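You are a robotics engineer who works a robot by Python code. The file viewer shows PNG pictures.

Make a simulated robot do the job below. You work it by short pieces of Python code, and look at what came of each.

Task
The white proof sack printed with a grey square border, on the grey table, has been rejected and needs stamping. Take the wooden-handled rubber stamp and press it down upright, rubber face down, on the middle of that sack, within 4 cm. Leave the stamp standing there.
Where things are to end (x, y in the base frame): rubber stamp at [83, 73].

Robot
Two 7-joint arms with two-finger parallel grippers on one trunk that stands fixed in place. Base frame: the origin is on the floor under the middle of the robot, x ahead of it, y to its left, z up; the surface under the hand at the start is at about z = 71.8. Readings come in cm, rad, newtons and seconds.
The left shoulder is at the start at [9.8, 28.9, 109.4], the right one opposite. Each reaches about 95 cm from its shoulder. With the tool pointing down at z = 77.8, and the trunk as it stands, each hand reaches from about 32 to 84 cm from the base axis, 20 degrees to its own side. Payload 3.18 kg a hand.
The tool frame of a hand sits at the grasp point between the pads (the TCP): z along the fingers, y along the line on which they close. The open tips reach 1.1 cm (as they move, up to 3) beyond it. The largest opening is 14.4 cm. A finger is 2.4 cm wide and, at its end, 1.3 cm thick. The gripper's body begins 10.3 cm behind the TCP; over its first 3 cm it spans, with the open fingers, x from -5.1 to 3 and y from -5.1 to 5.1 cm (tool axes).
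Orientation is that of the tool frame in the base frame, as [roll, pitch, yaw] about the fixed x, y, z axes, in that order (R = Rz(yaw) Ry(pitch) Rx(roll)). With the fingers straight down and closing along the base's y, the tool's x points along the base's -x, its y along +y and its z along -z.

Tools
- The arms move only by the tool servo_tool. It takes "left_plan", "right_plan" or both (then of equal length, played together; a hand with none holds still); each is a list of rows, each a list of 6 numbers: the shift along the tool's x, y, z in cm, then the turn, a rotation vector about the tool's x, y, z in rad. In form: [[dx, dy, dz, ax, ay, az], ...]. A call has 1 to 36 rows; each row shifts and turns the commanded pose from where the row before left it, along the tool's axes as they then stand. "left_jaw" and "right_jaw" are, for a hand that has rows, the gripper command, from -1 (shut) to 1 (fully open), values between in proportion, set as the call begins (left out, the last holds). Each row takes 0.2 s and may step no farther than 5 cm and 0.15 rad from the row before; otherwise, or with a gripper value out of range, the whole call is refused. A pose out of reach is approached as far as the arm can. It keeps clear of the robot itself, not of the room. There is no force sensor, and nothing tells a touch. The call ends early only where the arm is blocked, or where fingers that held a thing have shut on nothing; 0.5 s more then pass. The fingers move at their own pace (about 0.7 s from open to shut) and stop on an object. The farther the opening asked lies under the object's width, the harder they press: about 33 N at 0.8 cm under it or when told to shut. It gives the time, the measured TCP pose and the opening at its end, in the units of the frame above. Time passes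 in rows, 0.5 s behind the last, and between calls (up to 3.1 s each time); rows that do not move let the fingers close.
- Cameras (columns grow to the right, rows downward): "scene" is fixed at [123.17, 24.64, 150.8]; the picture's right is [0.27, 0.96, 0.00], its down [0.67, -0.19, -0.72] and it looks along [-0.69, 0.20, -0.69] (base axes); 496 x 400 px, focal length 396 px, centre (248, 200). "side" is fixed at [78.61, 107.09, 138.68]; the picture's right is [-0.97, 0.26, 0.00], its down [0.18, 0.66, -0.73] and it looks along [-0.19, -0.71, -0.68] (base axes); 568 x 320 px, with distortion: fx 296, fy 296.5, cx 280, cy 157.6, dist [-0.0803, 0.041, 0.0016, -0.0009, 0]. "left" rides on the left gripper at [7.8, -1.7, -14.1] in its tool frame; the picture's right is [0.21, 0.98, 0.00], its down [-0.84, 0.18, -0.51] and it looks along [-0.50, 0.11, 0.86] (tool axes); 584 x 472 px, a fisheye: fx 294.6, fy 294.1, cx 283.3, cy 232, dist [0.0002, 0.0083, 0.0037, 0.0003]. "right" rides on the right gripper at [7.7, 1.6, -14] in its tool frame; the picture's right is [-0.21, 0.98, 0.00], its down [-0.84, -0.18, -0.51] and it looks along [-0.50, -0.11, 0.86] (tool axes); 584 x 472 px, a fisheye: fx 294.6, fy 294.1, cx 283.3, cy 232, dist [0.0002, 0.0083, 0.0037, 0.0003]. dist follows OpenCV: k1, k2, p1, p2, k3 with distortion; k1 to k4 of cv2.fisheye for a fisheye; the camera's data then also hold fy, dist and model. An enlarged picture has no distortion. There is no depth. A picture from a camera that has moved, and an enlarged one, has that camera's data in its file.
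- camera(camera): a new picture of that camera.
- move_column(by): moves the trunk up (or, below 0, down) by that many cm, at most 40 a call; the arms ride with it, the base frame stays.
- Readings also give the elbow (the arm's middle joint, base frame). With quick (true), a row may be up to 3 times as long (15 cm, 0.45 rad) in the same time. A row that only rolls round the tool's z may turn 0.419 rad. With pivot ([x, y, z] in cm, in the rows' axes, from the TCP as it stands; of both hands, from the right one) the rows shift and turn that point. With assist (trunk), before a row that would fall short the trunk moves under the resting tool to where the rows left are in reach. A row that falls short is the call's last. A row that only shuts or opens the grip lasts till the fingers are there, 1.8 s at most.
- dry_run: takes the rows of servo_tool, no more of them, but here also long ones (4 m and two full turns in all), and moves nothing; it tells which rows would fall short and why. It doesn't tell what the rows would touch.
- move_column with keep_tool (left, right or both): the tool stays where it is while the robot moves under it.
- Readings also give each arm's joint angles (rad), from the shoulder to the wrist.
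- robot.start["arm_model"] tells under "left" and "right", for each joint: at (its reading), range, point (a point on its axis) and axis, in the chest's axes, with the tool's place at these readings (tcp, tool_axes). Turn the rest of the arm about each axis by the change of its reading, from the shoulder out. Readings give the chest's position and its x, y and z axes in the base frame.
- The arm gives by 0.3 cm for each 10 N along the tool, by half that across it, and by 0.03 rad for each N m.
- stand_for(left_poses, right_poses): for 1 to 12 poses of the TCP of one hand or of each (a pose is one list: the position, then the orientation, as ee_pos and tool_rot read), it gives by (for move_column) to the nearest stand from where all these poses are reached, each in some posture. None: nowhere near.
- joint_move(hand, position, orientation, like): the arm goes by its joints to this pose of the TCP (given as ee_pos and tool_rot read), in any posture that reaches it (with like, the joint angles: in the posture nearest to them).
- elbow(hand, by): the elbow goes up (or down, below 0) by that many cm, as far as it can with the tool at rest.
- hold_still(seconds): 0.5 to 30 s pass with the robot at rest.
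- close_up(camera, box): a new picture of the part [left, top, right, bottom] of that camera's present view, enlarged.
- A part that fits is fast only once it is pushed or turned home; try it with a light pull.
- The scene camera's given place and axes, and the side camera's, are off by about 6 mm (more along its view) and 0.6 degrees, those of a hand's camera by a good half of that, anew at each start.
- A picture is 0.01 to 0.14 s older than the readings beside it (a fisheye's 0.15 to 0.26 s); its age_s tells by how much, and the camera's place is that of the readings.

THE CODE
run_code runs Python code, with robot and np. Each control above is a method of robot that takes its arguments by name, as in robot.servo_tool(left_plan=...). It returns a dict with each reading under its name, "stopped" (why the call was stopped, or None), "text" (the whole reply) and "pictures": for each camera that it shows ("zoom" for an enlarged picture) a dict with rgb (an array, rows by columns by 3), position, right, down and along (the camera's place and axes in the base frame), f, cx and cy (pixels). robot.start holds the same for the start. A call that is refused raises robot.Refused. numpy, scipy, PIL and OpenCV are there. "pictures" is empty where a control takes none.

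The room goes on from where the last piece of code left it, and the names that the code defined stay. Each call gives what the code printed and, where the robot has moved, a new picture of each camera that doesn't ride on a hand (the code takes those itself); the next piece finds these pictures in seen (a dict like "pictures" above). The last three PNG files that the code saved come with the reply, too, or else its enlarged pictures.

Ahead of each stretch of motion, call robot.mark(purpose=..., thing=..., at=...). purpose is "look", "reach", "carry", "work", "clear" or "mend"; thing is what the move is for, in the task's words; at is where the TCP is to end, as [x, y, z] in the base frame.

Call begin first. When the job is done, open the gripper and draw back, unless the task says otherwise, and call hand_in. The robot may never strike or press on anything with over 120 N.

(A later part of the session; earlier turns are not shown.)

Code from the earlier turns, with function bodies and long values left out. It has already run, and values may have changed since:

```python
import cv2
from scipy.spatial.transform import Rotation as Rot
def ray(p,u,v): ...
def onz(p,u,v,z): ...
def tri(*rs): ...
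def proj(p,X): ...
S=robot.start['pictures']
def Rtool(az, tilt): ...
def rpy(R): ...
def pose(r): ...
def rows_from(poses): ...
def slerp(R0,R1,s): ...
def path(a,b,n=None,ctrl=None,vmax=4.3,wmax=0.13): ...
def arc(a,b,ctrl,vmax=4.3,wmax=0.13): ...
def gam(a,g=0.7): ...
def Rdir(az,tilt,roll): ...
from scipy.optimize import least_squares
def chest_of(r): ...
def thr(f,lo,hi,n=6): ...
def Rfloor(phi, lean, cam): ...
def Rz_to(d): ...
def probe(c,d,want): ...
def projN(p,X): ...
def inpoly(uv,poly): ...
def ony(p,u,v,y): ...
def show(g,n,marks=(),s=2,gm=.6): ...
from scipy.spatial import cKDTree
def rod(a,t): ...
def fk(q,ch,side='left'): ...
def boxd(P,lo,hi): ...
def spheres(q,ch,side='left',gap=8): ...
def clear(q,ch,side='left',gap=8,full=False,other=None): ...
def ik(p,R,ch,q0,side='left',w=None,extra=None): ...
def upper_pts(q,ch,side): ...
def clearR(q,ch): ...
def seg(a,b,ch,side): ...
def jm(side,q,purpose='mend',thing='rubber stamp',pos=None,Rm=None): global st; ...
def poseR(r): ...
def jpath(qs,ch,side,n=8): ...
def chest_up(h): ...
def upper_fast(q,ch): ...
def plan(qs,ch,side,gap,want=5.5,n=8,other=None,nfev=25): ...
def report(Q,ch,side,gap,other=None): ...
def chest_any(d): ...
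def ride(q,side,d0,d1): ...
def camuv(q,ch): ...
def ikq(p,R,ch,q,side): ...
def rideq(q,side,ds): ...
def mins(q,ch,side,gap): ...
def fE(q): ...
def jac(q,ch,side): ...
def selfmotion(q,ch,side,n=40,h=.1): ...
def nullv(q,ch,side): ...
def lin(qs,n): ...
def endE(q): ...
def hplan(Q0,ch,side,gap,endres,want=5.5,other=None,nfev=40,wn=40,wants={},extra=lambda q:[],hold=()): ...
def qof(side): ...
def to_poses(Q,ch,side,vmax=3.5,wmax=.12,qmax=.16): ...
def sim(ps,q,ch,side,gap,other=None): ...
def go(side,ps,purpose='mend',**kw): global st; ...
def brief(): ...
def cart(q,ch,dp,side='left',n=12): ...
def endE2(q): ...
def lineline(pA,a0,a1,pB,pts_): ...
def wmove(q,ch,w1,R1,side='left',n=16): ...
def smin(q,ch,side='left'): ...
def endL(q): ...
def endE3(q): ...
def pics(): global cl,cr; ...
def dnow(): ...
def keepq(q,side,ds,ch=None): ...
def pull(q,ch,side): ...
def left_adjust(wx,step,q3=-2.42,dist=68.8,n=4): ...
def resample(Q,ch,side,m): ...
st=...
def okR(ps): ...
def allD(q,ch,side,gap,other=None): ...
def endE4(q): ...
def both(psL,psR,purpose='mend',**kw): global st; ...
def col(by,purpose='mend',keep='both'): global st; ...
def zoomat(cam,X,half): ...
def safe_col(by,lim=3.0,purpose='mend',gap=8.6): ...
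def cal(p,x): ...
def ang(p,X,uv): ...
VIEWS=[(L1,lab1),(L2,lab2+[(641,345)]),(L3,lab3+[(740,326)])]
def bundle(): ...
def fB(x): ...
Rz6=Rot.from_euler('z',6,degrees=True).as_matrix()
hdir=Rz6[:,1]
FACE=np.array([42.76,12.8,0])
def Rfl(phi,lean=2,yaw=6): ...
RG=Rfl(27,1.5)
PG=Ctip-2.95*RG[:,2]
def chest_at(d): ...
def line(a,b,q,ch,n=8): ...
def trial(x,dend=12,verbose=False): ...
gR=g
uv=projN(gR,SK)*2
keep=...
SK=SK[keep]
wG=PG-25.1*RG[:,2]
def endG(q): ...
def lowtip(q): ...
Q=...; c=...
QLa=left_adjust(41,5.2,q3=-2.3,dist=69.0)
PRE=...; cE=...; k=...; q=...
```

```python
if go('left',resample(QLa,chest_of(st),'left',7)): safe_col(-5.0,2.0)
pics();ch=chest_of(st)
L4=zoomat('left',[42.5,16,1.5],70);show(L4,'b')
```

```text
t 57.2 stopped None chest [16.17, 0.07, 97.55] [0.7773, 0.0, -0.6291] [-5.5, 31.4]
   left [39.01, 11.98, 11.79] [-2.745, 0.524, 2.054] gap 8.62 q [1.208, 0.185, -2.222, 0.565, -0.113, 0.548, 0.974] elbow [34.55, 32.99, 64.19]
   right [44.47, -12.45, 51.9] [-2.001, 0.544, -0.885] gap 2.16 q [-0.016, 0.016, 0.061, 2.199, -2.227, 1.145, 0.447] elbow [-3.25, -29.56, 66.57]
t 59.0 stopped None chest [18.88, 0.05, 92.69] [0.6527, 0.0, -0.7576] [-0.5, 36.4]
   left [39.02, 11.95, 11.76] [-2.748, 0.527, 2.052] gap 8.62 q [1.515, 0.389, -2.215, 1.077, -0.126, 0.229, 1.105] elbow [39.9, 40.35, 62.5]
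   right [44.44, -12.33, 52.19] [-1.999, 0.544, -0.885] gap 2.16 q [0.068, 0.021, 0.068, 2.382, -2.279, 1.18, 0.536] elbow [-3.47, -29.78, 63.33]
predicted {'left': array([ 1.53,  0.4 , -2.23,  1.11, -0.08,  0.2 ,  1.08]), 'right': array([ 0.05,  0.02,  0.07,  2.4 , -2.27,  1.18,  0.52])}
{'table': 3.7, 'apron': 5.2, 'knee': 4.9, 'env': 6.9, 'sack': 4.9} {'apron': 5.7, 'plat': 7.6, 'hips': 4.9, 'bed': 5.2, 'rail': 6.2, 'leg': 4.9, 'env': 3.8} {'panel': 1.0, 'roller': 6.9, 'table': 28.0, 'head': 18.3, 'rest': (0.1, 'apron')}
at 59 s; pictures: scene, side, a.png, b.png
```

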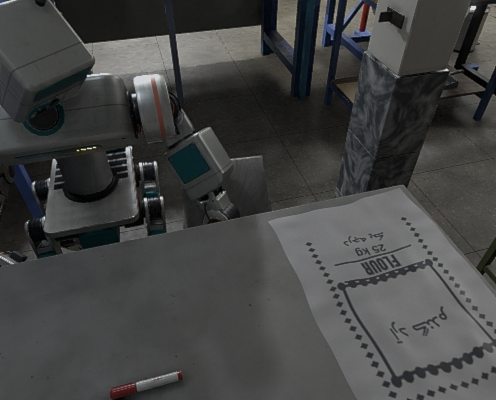

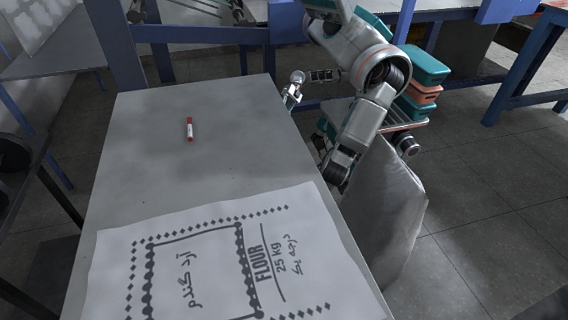

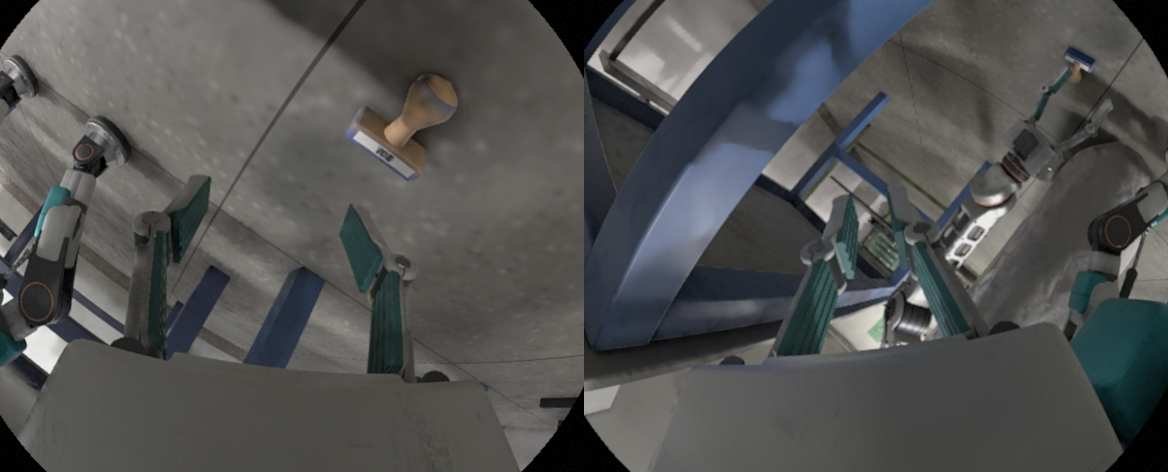

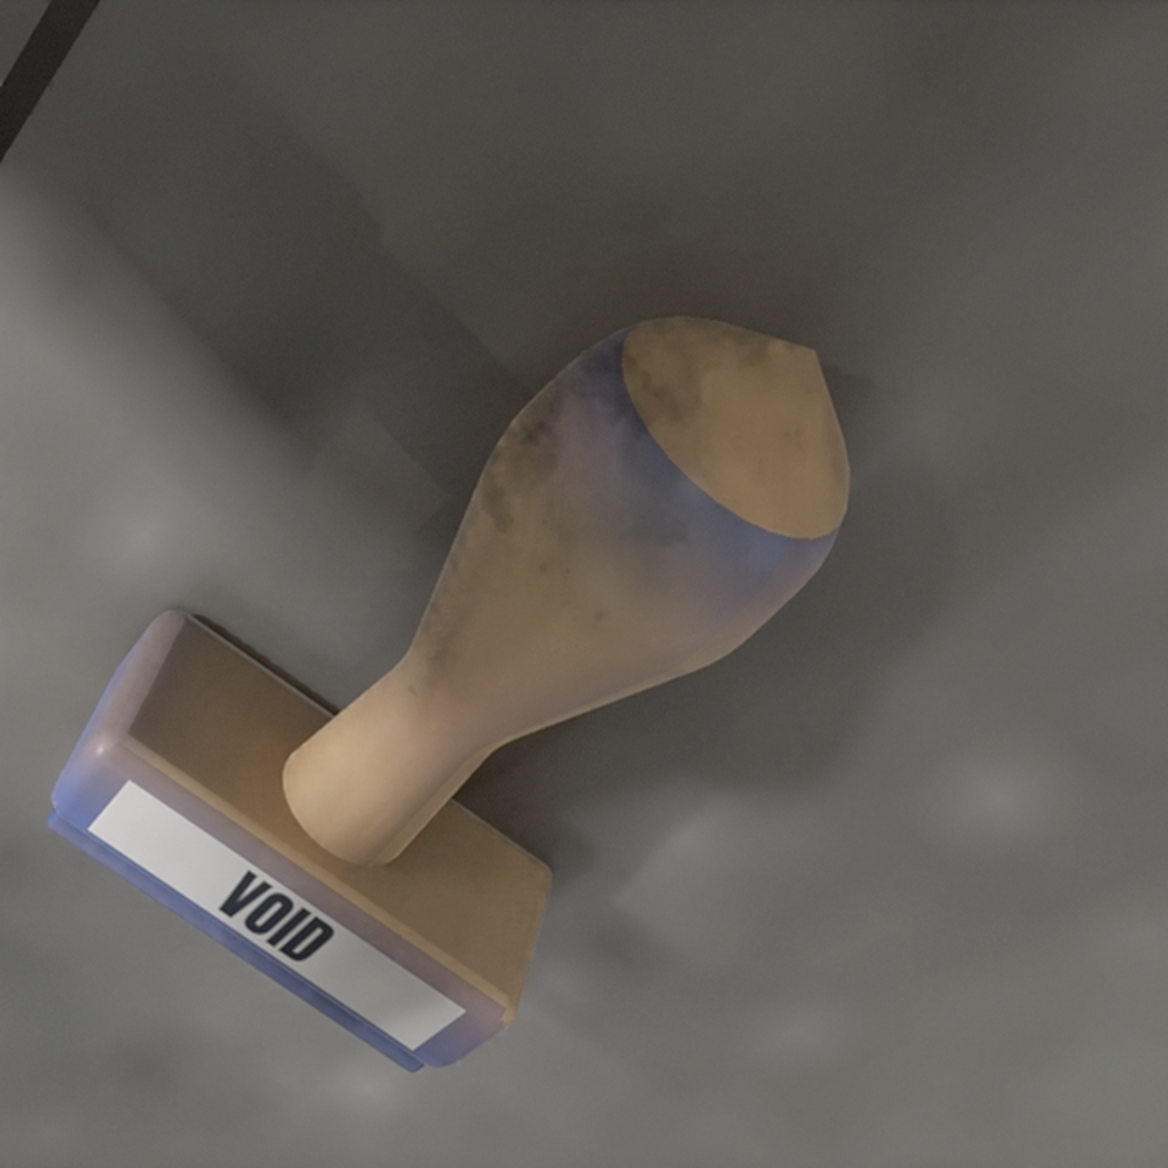

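```python
VIEWS.append((L4,[(129,780),(467,1010),(415,1050),(87,829),(816,350)]));xb=bundle()
cE=chest_of(st);q=qof('left');print(fk(q,cE)[0],st['left_ee_pos'])
def grasp_pose(phi,lean,h0=.38,w0=.4):
    R=Rfl(phi,lean);a=np.radians(phi);return FACE+hdir*(h0+1.2*np.cos(a))+[0,0,w0+1.2*np.sin(a)]-2.95*R[:,2],R
PG,RG=grasp_pose(26,1.5);wG=PG-25.1*RG[:,2]
for phi,lean,dw in ((39,-6,[3,0,2.2]),(37,-6,[2.8,0,2.6])):
    R=Rfl(phi,lean);PRE=(wG+dw+25.1*R[:,2],R);k=line(fk(q,cE)[:2],PRE,q,cE)[-1];print(phi,lean,PRE[0])
    for i,qq in selfmotion(k,cE,'left',12,.12)[::3]:
        if qq[2]<=k[2]+.01:
            e=line(PRE,(PG,RG),qq,cE)[-1];m1=mins(qq,cE,'left',8.6);m2=mins(e,cE,'left',8.6);print(' ',i,qq,fk(qq,cE)[2][3],m1.get('table'),m1.get('sack'),'->',e,m2.get('table'),m2.get('sack'))
print(robot.dry_run(left_plan=rows_from([pose(st),PRE,(PG,RG)]))['text'])
```

```text
cost 5.676178490329952 rot deg [-0.18 -0.03  0.09] t [ 0.17 -0.19  0.15] tips [1.21 4.41 2.82]
[[40.15 13.79  2.98]
 [45.1  14.3   2.93]
 [45.22 13.4   2.89]
 [40.26 12.89  2.96]
 [41.91 20.42  1.67]
 [67.22 17.94 73.18]
 [63.91 24.33 73.92]
 [62.86 22.21 71.85]
 [64.58 24.   71.85]]
[[ 0.06  0.07 -0.02]
 [-0.06 -0.1   0.05]
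 [-0.    0.06 -0.01]
 [ 0.   -0.03 -0.03]
 [-0.   -0.02  0.01]
 [ 0.    0.02 -0.01]]
[39.03 11.89 11.8 ] [39.02, 11.95, 11.76]
39 -6 [43.29 10.49  8.93]
  -12 [ 1.53  0.17 -2.56  0.78  0.83  0.5   0.09] [40.52 33.47 61.17] 3.9 5.2 -> [ 1.4   0.18 -2.4   0.66  0.94  0.21 -0.09] 7.4 2.3
  -9 [ 1.49  0.22 -2.39  0.78  0.57  0.44  0.23] [39.42 34.91 60.71] 5.0 4.4 -> [ 1.36  0.21 -2.26  0.66  0.62  0.17  0.12] None 1.3
  -6 [ 1.44  0.26 -2.23  0.78  0.29  0.4   0.39] [38.29 35.96 60.24] 6.2 3.5 -> [ 1.34  0.23 -2.16  0.66  0.32  0.15  0.34] None 0.6
  -3 [ 1.4   0.29 -2.09  0.78  0.01  0.38  0.55] [37.14 36.74 59.78] 7.4 2.7 -> [ 1.32  0.24 -2.07  0.66  0.03  0.14  0.56] None 0.0
  0 [ 1.35  0.31 -1.94  0.78 -0.27  0.38  0.72] [35.94 37.32 59.31] None 1.6 -> [ 1.29  0.25 -1.99  0.66 -0.26  0.14  0.77] None -0.6
37 -6 [42.96 11.17  8.79]
  -12 [ 1.54  0.19 -2.54  0.82  0.84  0.43  0.09] [40.84 34.06 61.49] 3.4 5.4 -> [ 1.39  0.18 -2.39  0.66  0.92  0.2  -0.07] 7.5 2.2
  -9 [ 1.5   0.24 -2.38  0.82  0.57  0.37  0.24] [39.74 35.46 61.02] 4.6 4.6 -> [ 1.36  0.21 -2.25  0.66  0.6   0.17  0.13] None 1.3
  -6 [ 1.46  0.28 -2.24  0.82  0.3   0.34  0.41] [38.65 36.47 60.57] 5.7 3.8 -> [ 1.34  0.23 -2.15  0.66  0.31  0.15  0.35] None 0.6
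  -3 [ 1.42  0.3  -2.11  0.82  0.02  0.33  0.59] [37.57 37.22 60.14] 6.9 3.1 -> [ 1.32  0.24 -2.07  0.66  0.02  0.14  0.56] None 0.0
  0 [ 1.37  0.32 -1.99  0.82 -0.26  0.33  0.77] [36.46 37.81 59.7 ] None 2.2 -> [ 1.29  0.25 -1.99  0.66 -0.26  0.14  0.78] None -0.6
every row is in reach
at 59 s; pictures: scene, side
```

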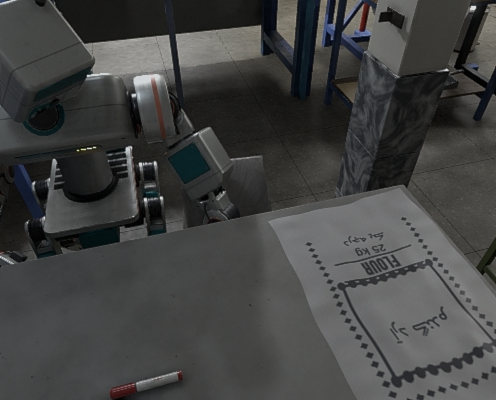

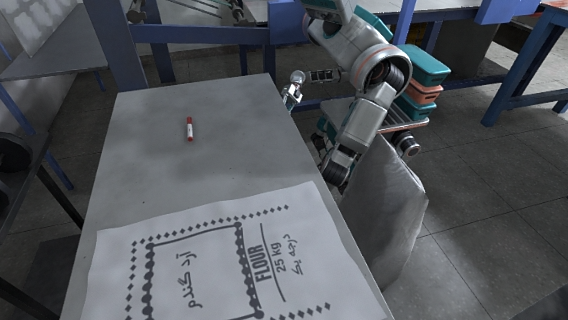

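```python
if go('left',path(pose(st),PRE,n=7)):
    st=robot.elbow(hand='left',by=1.9);brief()
cE=chest_of(st);print(mins(qof('left'),cE,'left',8.6))
for k in line(fk(qof('left'),cE)[:2],(PG,RG),qof('left'),cE)[1::2]: print(k,mins(k,cE,'left',8.6))
pics();L5=zoomat('left',[42.5,15,2],90);show(L5,'b')
uu,vv=proj(S['side'],[32,35,60]);show(robot.close_up(camera='side',box=[int(uu-60),int(vv-34),int(uu+60),int(vv+34)])['pictures']['zoom'],'c')
```

```text
t 61.0 stopped None chest [18.88, 0.05, 92.69] [0.6527, 0.0, -0.7576] [-0.5, 36.4]
   left [42.93, 11.25, 8.82] [-3.015, 0.641, 1.752] gap 8.62 q [1.372, 0.33, -1.986, 0.829, -0.262, 0.319, 0.771] elbow [36.44, 38.06, 59.68]
   right [44.41, -12.34, 52.15] [-1.999, 0.544, -0.885] gap 2.16 q [0.066, 0.021, 0.068, 2.382, -2.279, 1.178, 0.534] elbow [-3.47, -29.78, 63.33]
t 62.7 stopped None chest [18.87, 0.05, 92.73] [0.6536, 0.0, -0.7569] [-0.5, 36.4]
   left [42.95, 11.23, 8.81] [-3.012, 0.641, 1.756] gap 8.62 q [1.497, 0.241, -2.388, 0.824, 0.597, 0.374, 0.225] elbow [39.65, 35.48, 60.68]
   right [44.4, -12.33, 52.14] [-1.999, 0.544, -0.885] gap 2.16 q [0.066, 0.021, 0.068, 2.381, -2.279, 1.178, 0.534] elbow [-3.47, -29.78, 63.33]
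{'table': 4.6, 'apron': 5.3, 'sack': 4.6}
[ 1.47  0.24 -2.36  0.8   0.61  0.32  0.2 ] {'table': 5.5, 'apron': 6.1, 'sack': 4.1}
[ 1.44  0.23 -2.33  0.76  0.62  0.26  0.17] {'table': 6.4, 'apron': 7.0, 'sack': 3.5}
[ 1.4   0.22 -2.3   0.72  0.63  0.21  0.15] {'table': 7.3, 'apron': 8.0, 'knee': 7.6, 'sack': 2.6}
[ 1.36  0.21 -2.26  0.66  0.63  0.17  0.12] {'knee': 7.2, 'env': 7.9, 'sack': 1.4}
at 63 s; pictures: scene, side, a.png, b.png, c.png
```

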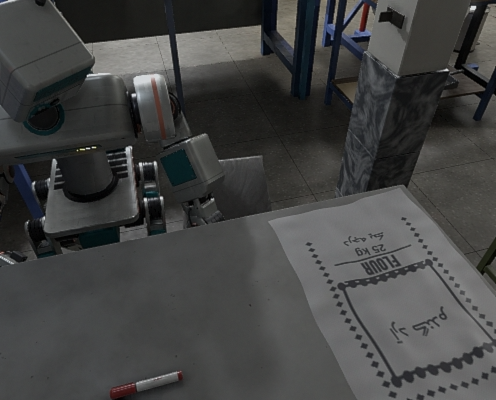

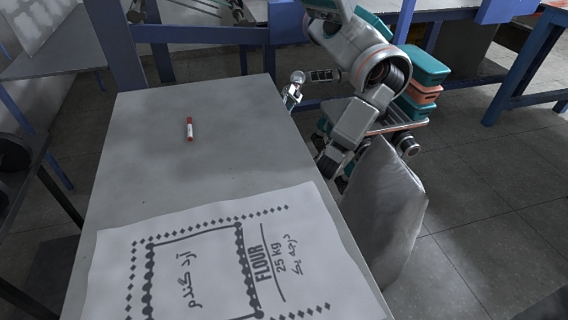

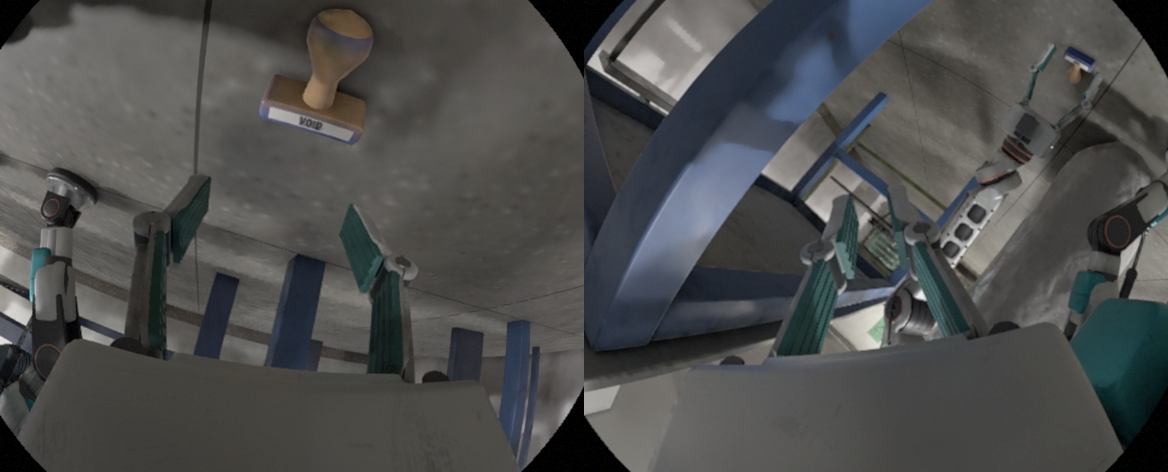

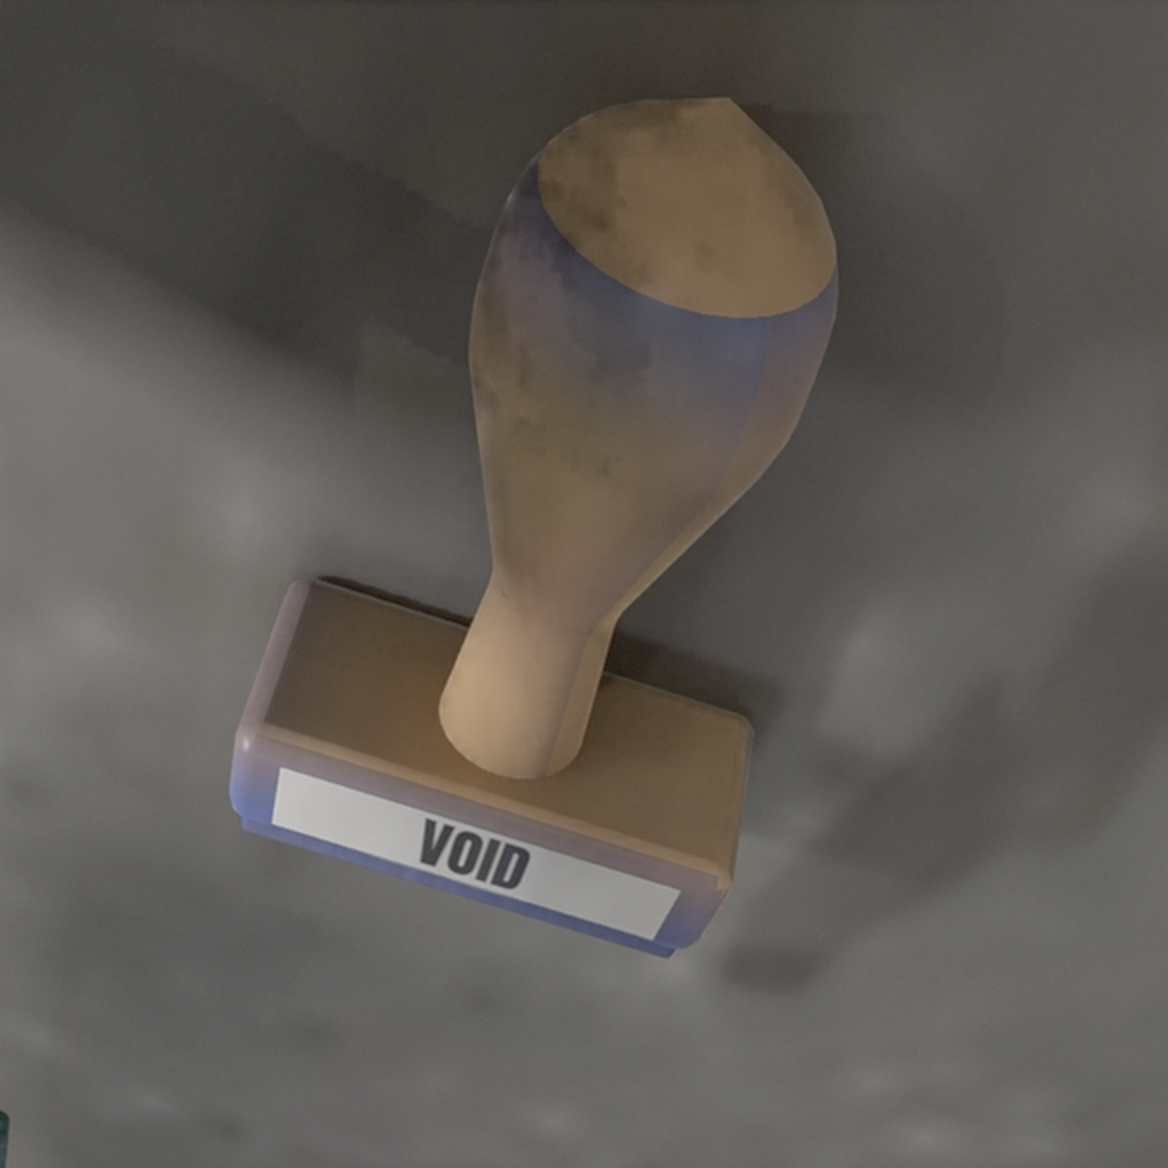

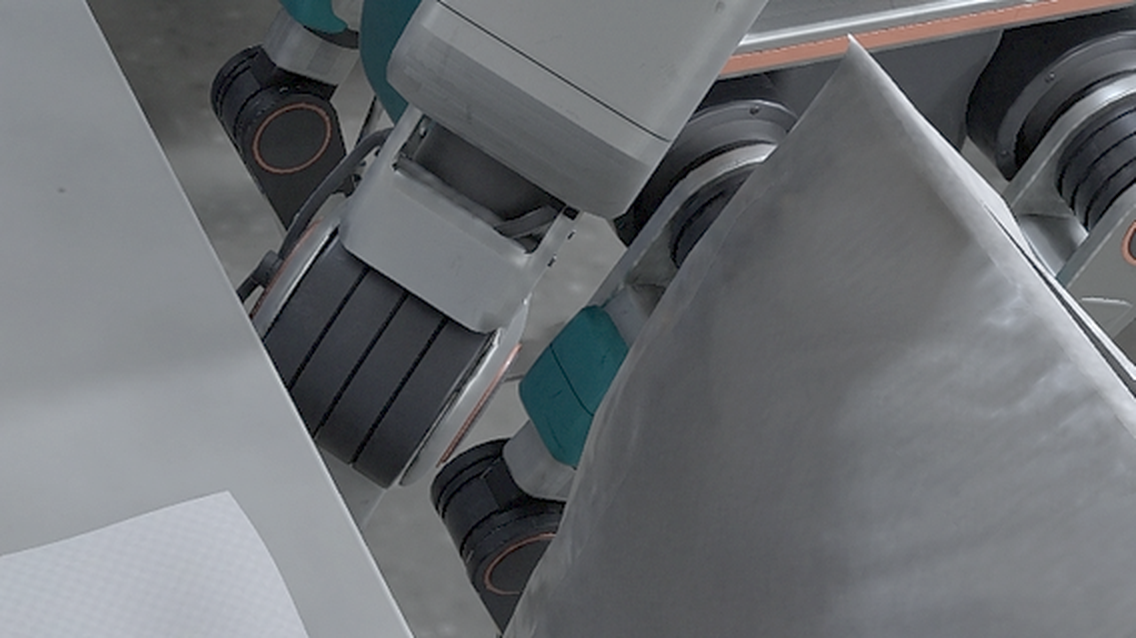

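```python
VIEWS.append((L5,[(280,767),(682,892),(653,940),(272,823),(728,97)]));xb=bundle()
LC=xb[6:18].reshape(4,3).mean(0);FACE=np.r_[(LC-0.81*hdir)[:2],0];print(FACE)
PG,RG=grasp_pose(26,0.7);print(PG)
go('left',path(pose(st),(PG,RG),n=9))
print(PG,rpy(RG),mins(qof('left'),chest_of(st),'left',8.6))
L6=robot.close_up(camera='left',box=[170,90,400,310])['pictures']['zoom'];show(L6,'a')
R6=zoomat('right',[42.7,14,2],28);show(R6,'b')
```

```text
cost 8.112132941179691 rot deg [-0.01  0.08  0.03] t [ 0.13 -0.13  0.17] tips [1.2 4.4 2.8]
[[40.14 13.84  2.96]
 [45.08 14.36  2.92]
 [45.2  13.47  2.89]
 [40.25 12.93  2.93]
 [41.89 20.47  1.66]
 [67.22 17.95 73.18]
 [63.9  24.33 73.93]
 [62.87 22.2  71.85]
 [64.58 23.99 71.85]]
[[ 0.06  0.08 -0.01]
 [-0.05 -0.11  0.06]
 [ 0.    0.03  0.01]
 [ 0.01 -0.07 -0.01]
 [-0.02  0.08 -0.07]
 [ 0.   -0.02  0.01]
 [-0.    0.02 -0.01]]
[42.75 12.85  0.  ]
[42.43 15.58  3.58]
t 65.0 stopped None chest [18.88, 0.05, 92.7] [0.6528, 0.0, -0.7575] [-0.5, 36.4]
   left [42.45, 15.5, 3.41] [3.132, 0.456, 1.673] gap 8.62 q [1.37, 0.195, -2.292, 0.632, 0.524, 0.202, 0.244] elbow [36.18, 33.21, 58.6]
   right [44.4, -12.33, 52.14] [-2.001, 0.544, -0.885] gap 2.16 q [0.066, 0.021, 0.068, 2.382, -2.279, 1.178, 0.534] elbow [-3.47, -29.78, 63.33]
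[42.43 15.58  3.58] [3.127999817476128, 0.4537492061929256, 1.6695575229920734] {'knee': 7.6, 'env': 7.7, 'sack': 1.6}
at 65 s; pictures: scene, side, a.png, b.png
```

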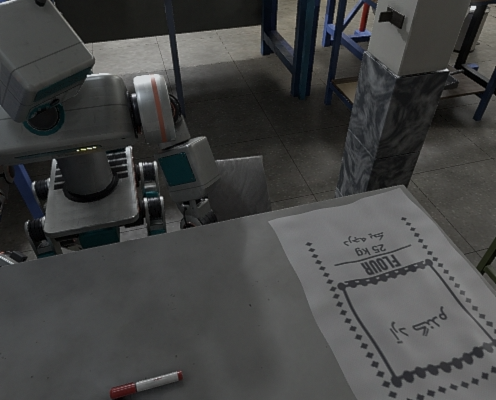

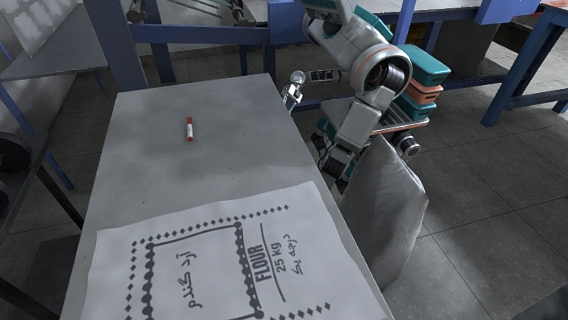

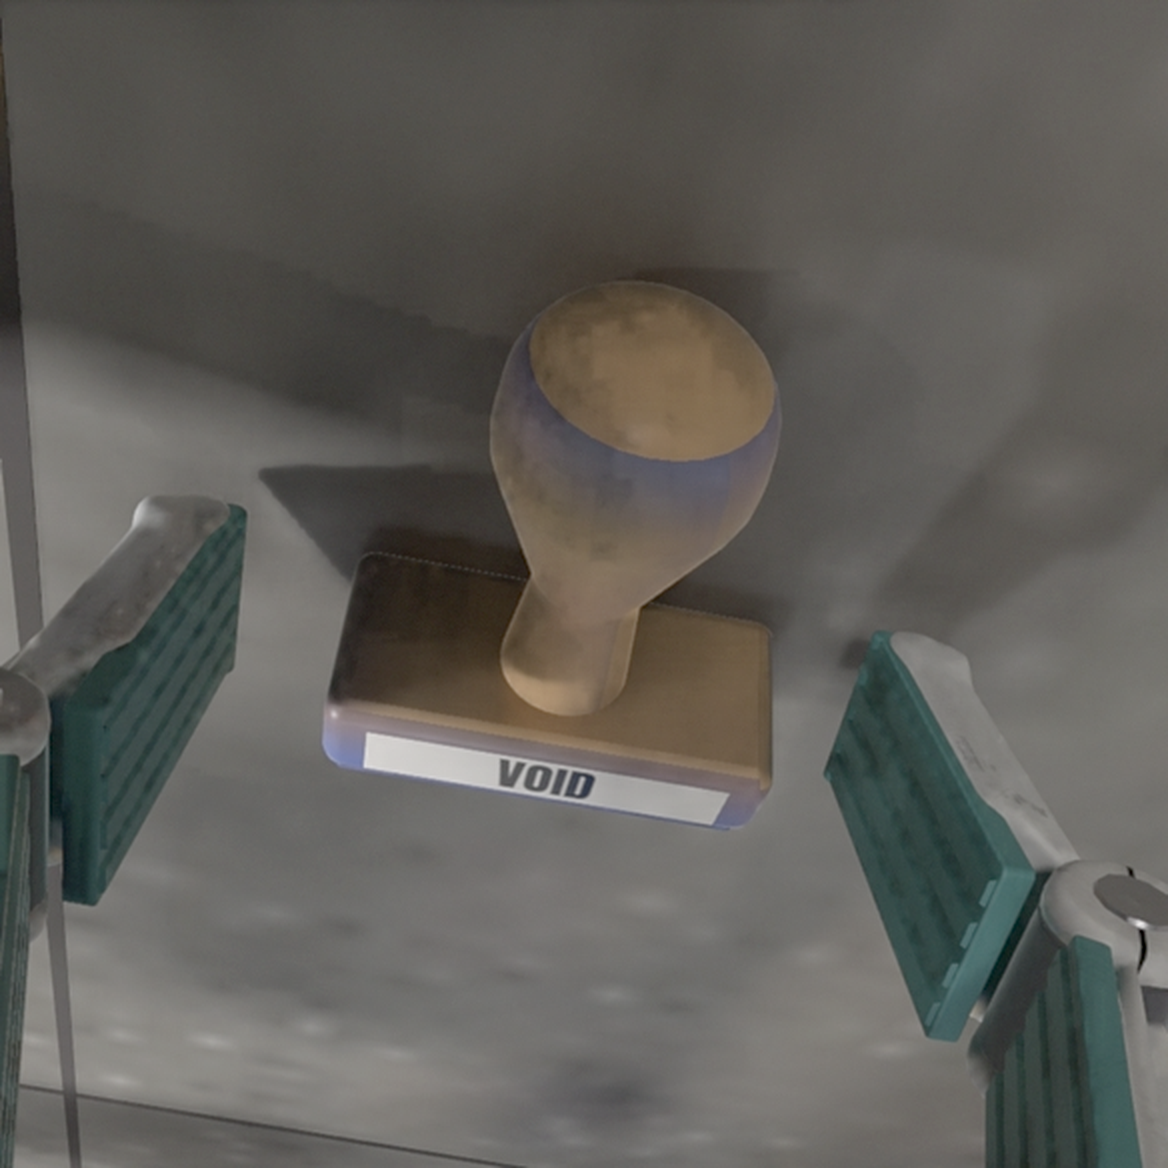

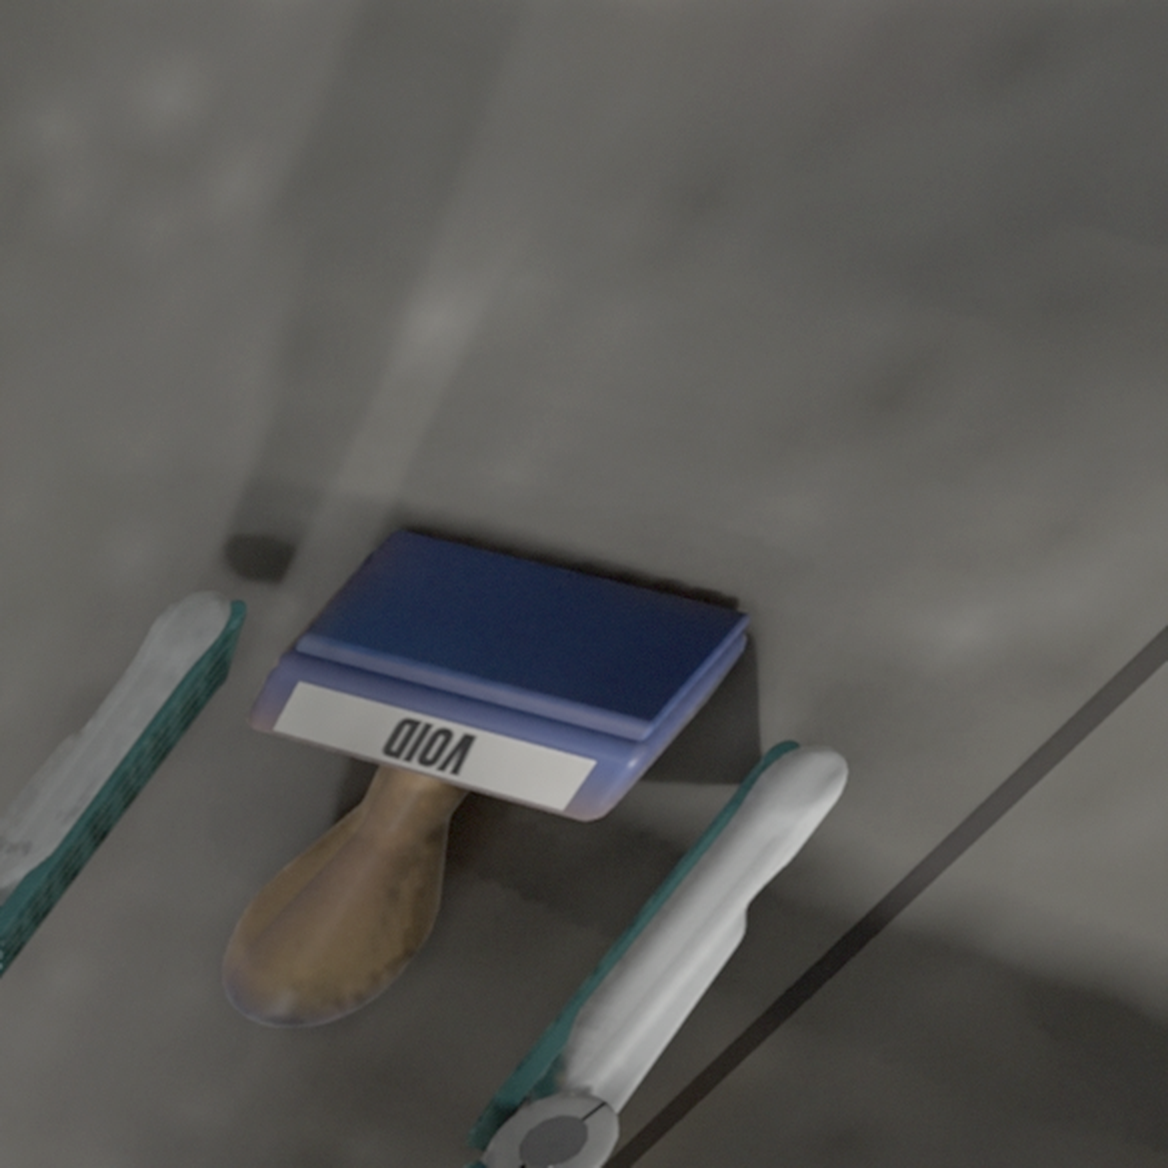

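```python
LAB=xb[6:18].reshape(4,3)
def align(p,obs):
    s=least_squares(lambda x:np.r_[np.concatenate([ang(cal(p,np.r_[0,0,0,x]),X,np.array(uv)/2-.25) for X,uv in zip(LAB,obs)])/.02,x/[1,1,.3]],np.zeros(3));print(s.x);return cal(p,np.r_[0,0,0,s.x])
A6=align(cal(L6,xb),[(365,731),(730,794),(713,825),(363,768)]);B6=align(R6,[(566,810),(274,730),(299,682),(596,761)])
def sf(X): return Rz6.T@(np.array(X)-FACE)
for a,b in (((233,668),(783,741)),((824,775),(245,602))):
    X,e=tri(ray(A6,a[0]/2,a[1]/2),ray(B6,b[0]/2,b[1]/2));print('rubber-side tip corner (along, h, height)',sf(X),e)
p,R=pose(st);print('by readings',sf(p+R@[-1.2,0,2.82]),sf(p+R@[1.2,0,2.82]))
print('rubber top edge',sf(onz(B6,307/2,633/2,2.8)),sf(onz(B6,652/2,720/2,2.8)),'bottom edge',sf(onz(B6,400/2,532/2,.15)),sf(onz(B6,748/2,615/2,.15)))
```

```text
[-0.08  0.01  0.15]
[ 0.2  -0.22 -0.78]
rubber-side tip corner (along, h, height) [-4.55  0.34  1.67] [0.02, 0.02]
rubber-side tip corner (along, h, height) [4.21 0.36 1.72] [0.02, 0.02]
by readings [0.   0.35 1.41] [0.01 2.51 0.35]
rubber top edge [ 2.78 -0.3   2.8 ] [-2.79 -0.39  2.8 ] bottom edge [ 2.77 -0.06  0.15] [-2.8  -0.11  0.15]
at 65 s; pictures: none, as the robot has not moved
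```

```python
robot.mark(purpose='mend',thing='rubber stamp',at=st['left_ee_pos'])
st=robot.servo_tool(left_plan=[[0]*6],left_jaw=5.2/7.19-1);brief()
L7=robot.close_up(camera='left',box=[170,90,400,310])['pictures']['zoom'];show(L7,'a')
R7=zoomat('right',[42.7,14,2],28);show(R7,'b');held0=pose(st)
```

```text
t 65.7 stopped None chest [18.88, 0.05, 92.7] [0.6528, 0.0, -0.7575] [-0.5, 36.4]
   left [42.44, 15.49, 3.41] [3.132, 0.456, 1.673] gap 6.2 q [1.37, 0.195, -2.292, 0.634, 0.524, 0.201, 0.244] elbow [36.18, 33.21, 58.6]
   right [44.4, -12.33, 52.14] [-2.001, 0.544, -0.885] gap 2.16 q [0.066, 0.021, 0.068, 2.381, -2.279, 1.178, 0.534] elbow [-3.47, -29.78, 63.33]
at 66 s; pictures: scene, side, a.png, b.png
```

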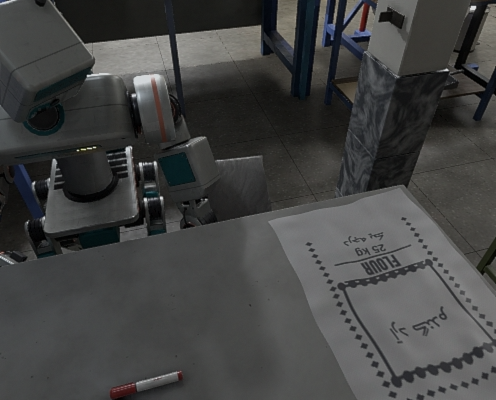

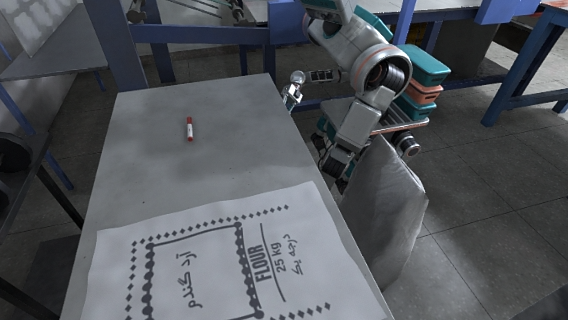

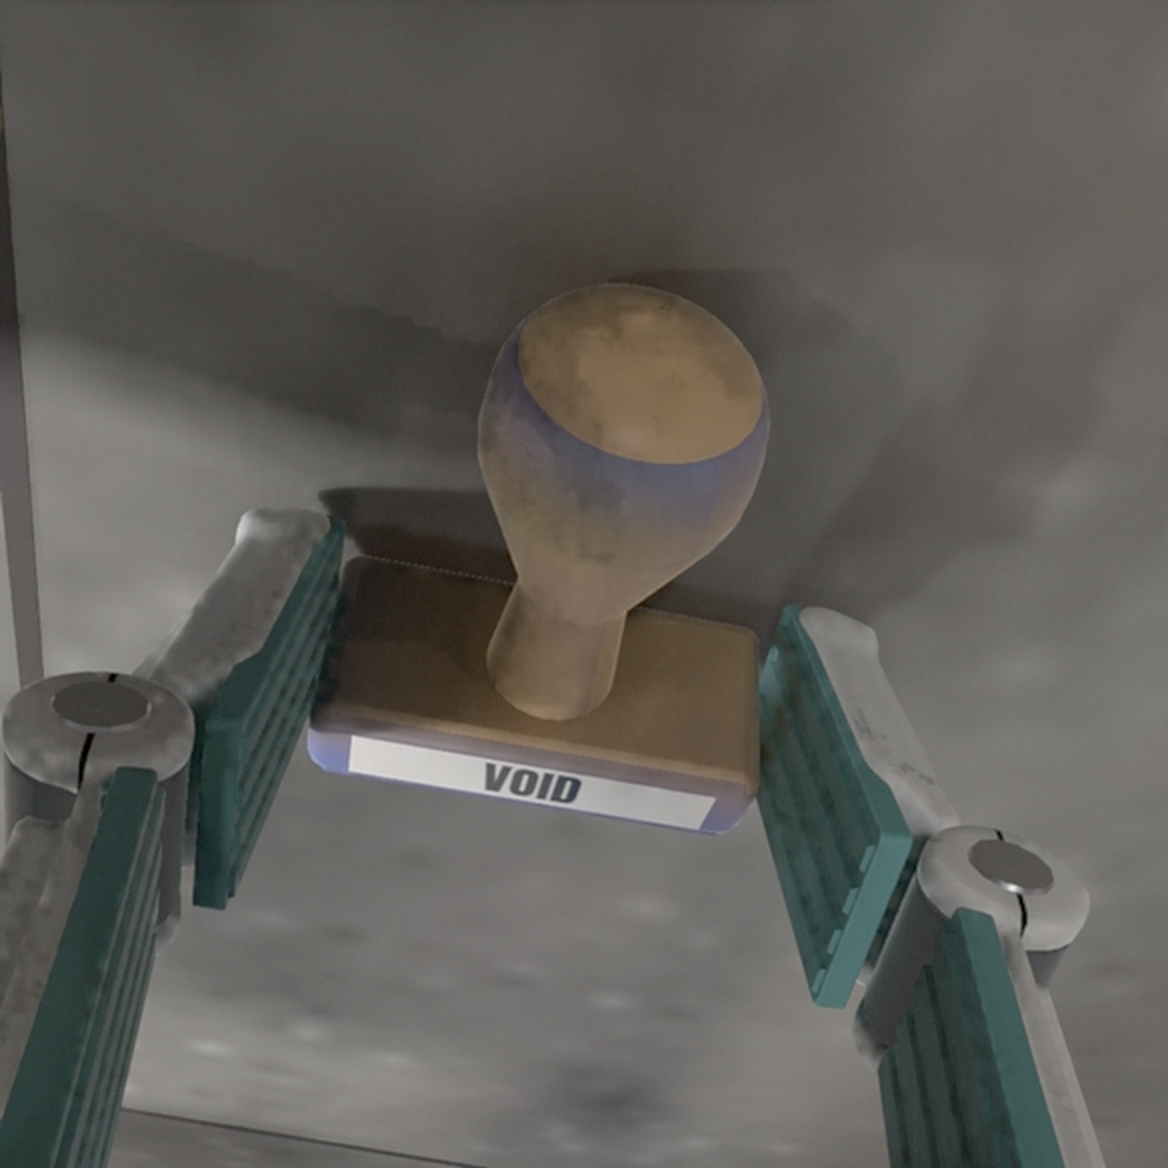

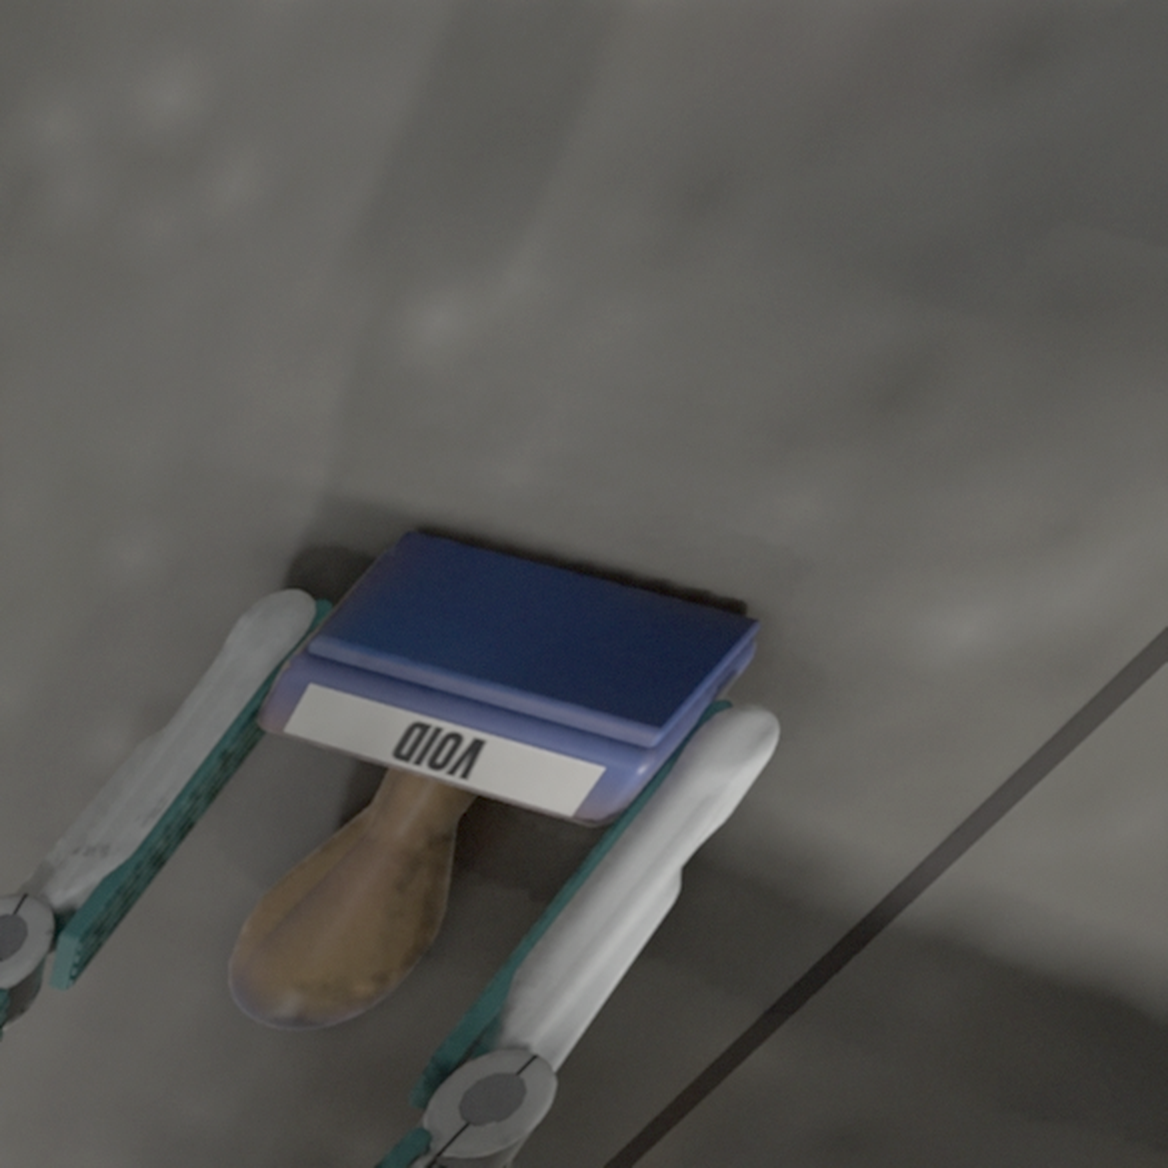

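```python
def chest_at(d):
    D=[-11.6,-7.4,-6.4,-1,3.5,7.5,12.5]
    pit=np.interp(d,D,[.0063,.145,.1815,.3548,.525,.680,.859]);return np.array([np.interp(d,D,[3.1,6.1,6.84,10.26,13.5,16.17,18.88]),.05,np.interp(d,D,[116.8,112.6,111.66,106.14,101.6,97.55,92.7])]),rod(np.array([0,1.,0]),pit)
def left_lift(step,n=4,dist=68.2,Rw=None):
    ch=chest_of(st);d0=dnow();ds=list(np.linspace(d0,d0-step,4));p0,R0=fk(qof('left'),ch)[:2]
    def endA(q):
        p,R,pt,_=fk(q,ch);r=[];sh=chest_any(ds[-1]);sh=sh[0]+sh[1]@[2,28.86,0];dd=np.linalg.norm(pt[5]-sh)
        dsx=[d0-(d0-d)*min(1,max(.1,1-(dd-69)/6)) for d in ds]
        for d,qq in zip(dsx,keepq(q,'left',dsx)): r+=[max(0,5-v.min())**1.5 for v in allD(qq,chest_any(d),'left',6).values()]+[20*max(0,-2.45-qq[2])]
        return np.r_[r,.7*(pt[5][:2]-[41,27]),5*(dd-dist),5*Rot.from_matrix(R.T@Rfl(32,0)).as_rotvec()]
    q1=cart(qof('left'),ch,[0,0,step*1.3])
    Q,c=hplan(lin([qof('left'),q1],n),ch,'left',6,endA,want=4,nfev=40,extra=lambda q:[3*max(0,p0[2]+np.linalg.norm((fk(q,ch)[0]-p0)[:2])*1.5-fk(q,ch)[0][2])])
    for q in Q: print(q,fk(q,ch)[0],fk(q,ch)[1][:,2],mins(q,ch,'left',6))
    for d,q in zip(ds,keepq(Q[-1],'left',ds)): print(' keep',round(d,1),q,mins(q,chest_any(d),'left',6))
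    return Q
QLa=left_lift(4.5)
```

```text
[ 1.37  0.2  -2.29  0.63  0.52  0.2   0.24] [42.47 15.41  3.56] [ 0.05 -0.44 -0.9 ] {'knee': 7.5, 'env': 7.7, 'sack': 1.6}
[ 1.44  0.25 -2.29  0.76  0.52  0.16  0.24] [43.7  15.52  5.4 ] [ 0.04 -0.45 -0.89] {'table': 6.4, 'apron': 6.9, 'sack': 3.5}
[ 1.47  0.31 -2.25  0.88  0.53  0.1   0.23] [43.81 15.6   6.8 ] [ 0.04 -0.45 -0.89] {'table': 5.4, 'apron': 6.2, 'sack': 4.0}
[ 1.47  0.36 -2.19  0.98  0.54  0.03  0.22] [43.36 15.22  8.18] [ 0.04 -0.46 -0.89] {'table': 5.0, 'apron': 6.1, 'sack': 4.2}
[ 1.49  0.41 -2.15  1.09  0.54 -0.04  0.23] [42.73 14.52  9.85] [ 0.03 -0.47 -0.88] {'table': 4.5, 'apron': 6.0, 'sack': 4.4}
 keep 12.5 [ 1.49  0.41 -2.15  1.09  0.54 -0.04  0.23] {'table': 4.5, 'apron': 6.0, 'sack': 4.4}
 keep 11.0 [ 1.43  0.34 -2.21  0.97  0.56  0.05  0.24] {'table': 4.5, 'apron': 6.4, 'sack': 4.5}
 keep 9.5 [ 1.37  0.27 -2.3   0.84  0.57  0.15  0.27] {'table': 4.9, 'apron': 7.2, 'sack': 4.8}
 keep 8.0 [ 1.29  0.18 -2.41  0.67  0.57  0.26  0.32] {'table': 6.1, 'sack': 4.4}
at 66 s; pictures: none, as the robot has not moved
```

```python
ps=resample(QLa,chest_of(st),'left',8)
go('left',[ps[0]]*2+ps)
def inhand(n='a'):
    g=robot.close_up(camera='left',box=[170,90,400,310])['pictures']['zoom'];show(g,n)
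    a=cv2.cvtColor(L7['rgb'],cv2.COLOR_RGB2GRAY);b=cv2.cvtColor(g['rgb'],cv2.COLOR_RGB2GRAY)
    r=cv2.matchTemplate(b,a[378:408,232:300],cv2.TM_CCOEFF_NORMED);_,mx,_,loc=cv2.minMaxLoc(r);print('label shift px',loc[0]-232,loc[1]-378,round(mx,2));return g
L8=inhand()
show(zoomat('right',st['left_ee_pos'],32),'b')
```

```text
t 68.2 stopped None chest [18.88, 0.05, 92.7] [0.6528, 0.0, -0.7576] [-0.5, 36.4]
   left [42.82, 14.44, 9.85] [-3.111, 0.485, 1.707] gap 6.2 q [1.489, 0.405, -2.149, 1.091, 0.539, -0.047, 0.241] elbow [39.2, 40.78, 62.33]
   right [44.33, -12.55, 51.92] [-1.999, 0.544, -0.885] gap 2.16 q [0.066, 0.021, 0.068, 2.381, -2.279, 1.178, 0.534] elbow [-3.47, -29.78, 63.33]
label shift px 0 0 0.91
at 68 s; pictures: scene, side, a.png, b.png
```

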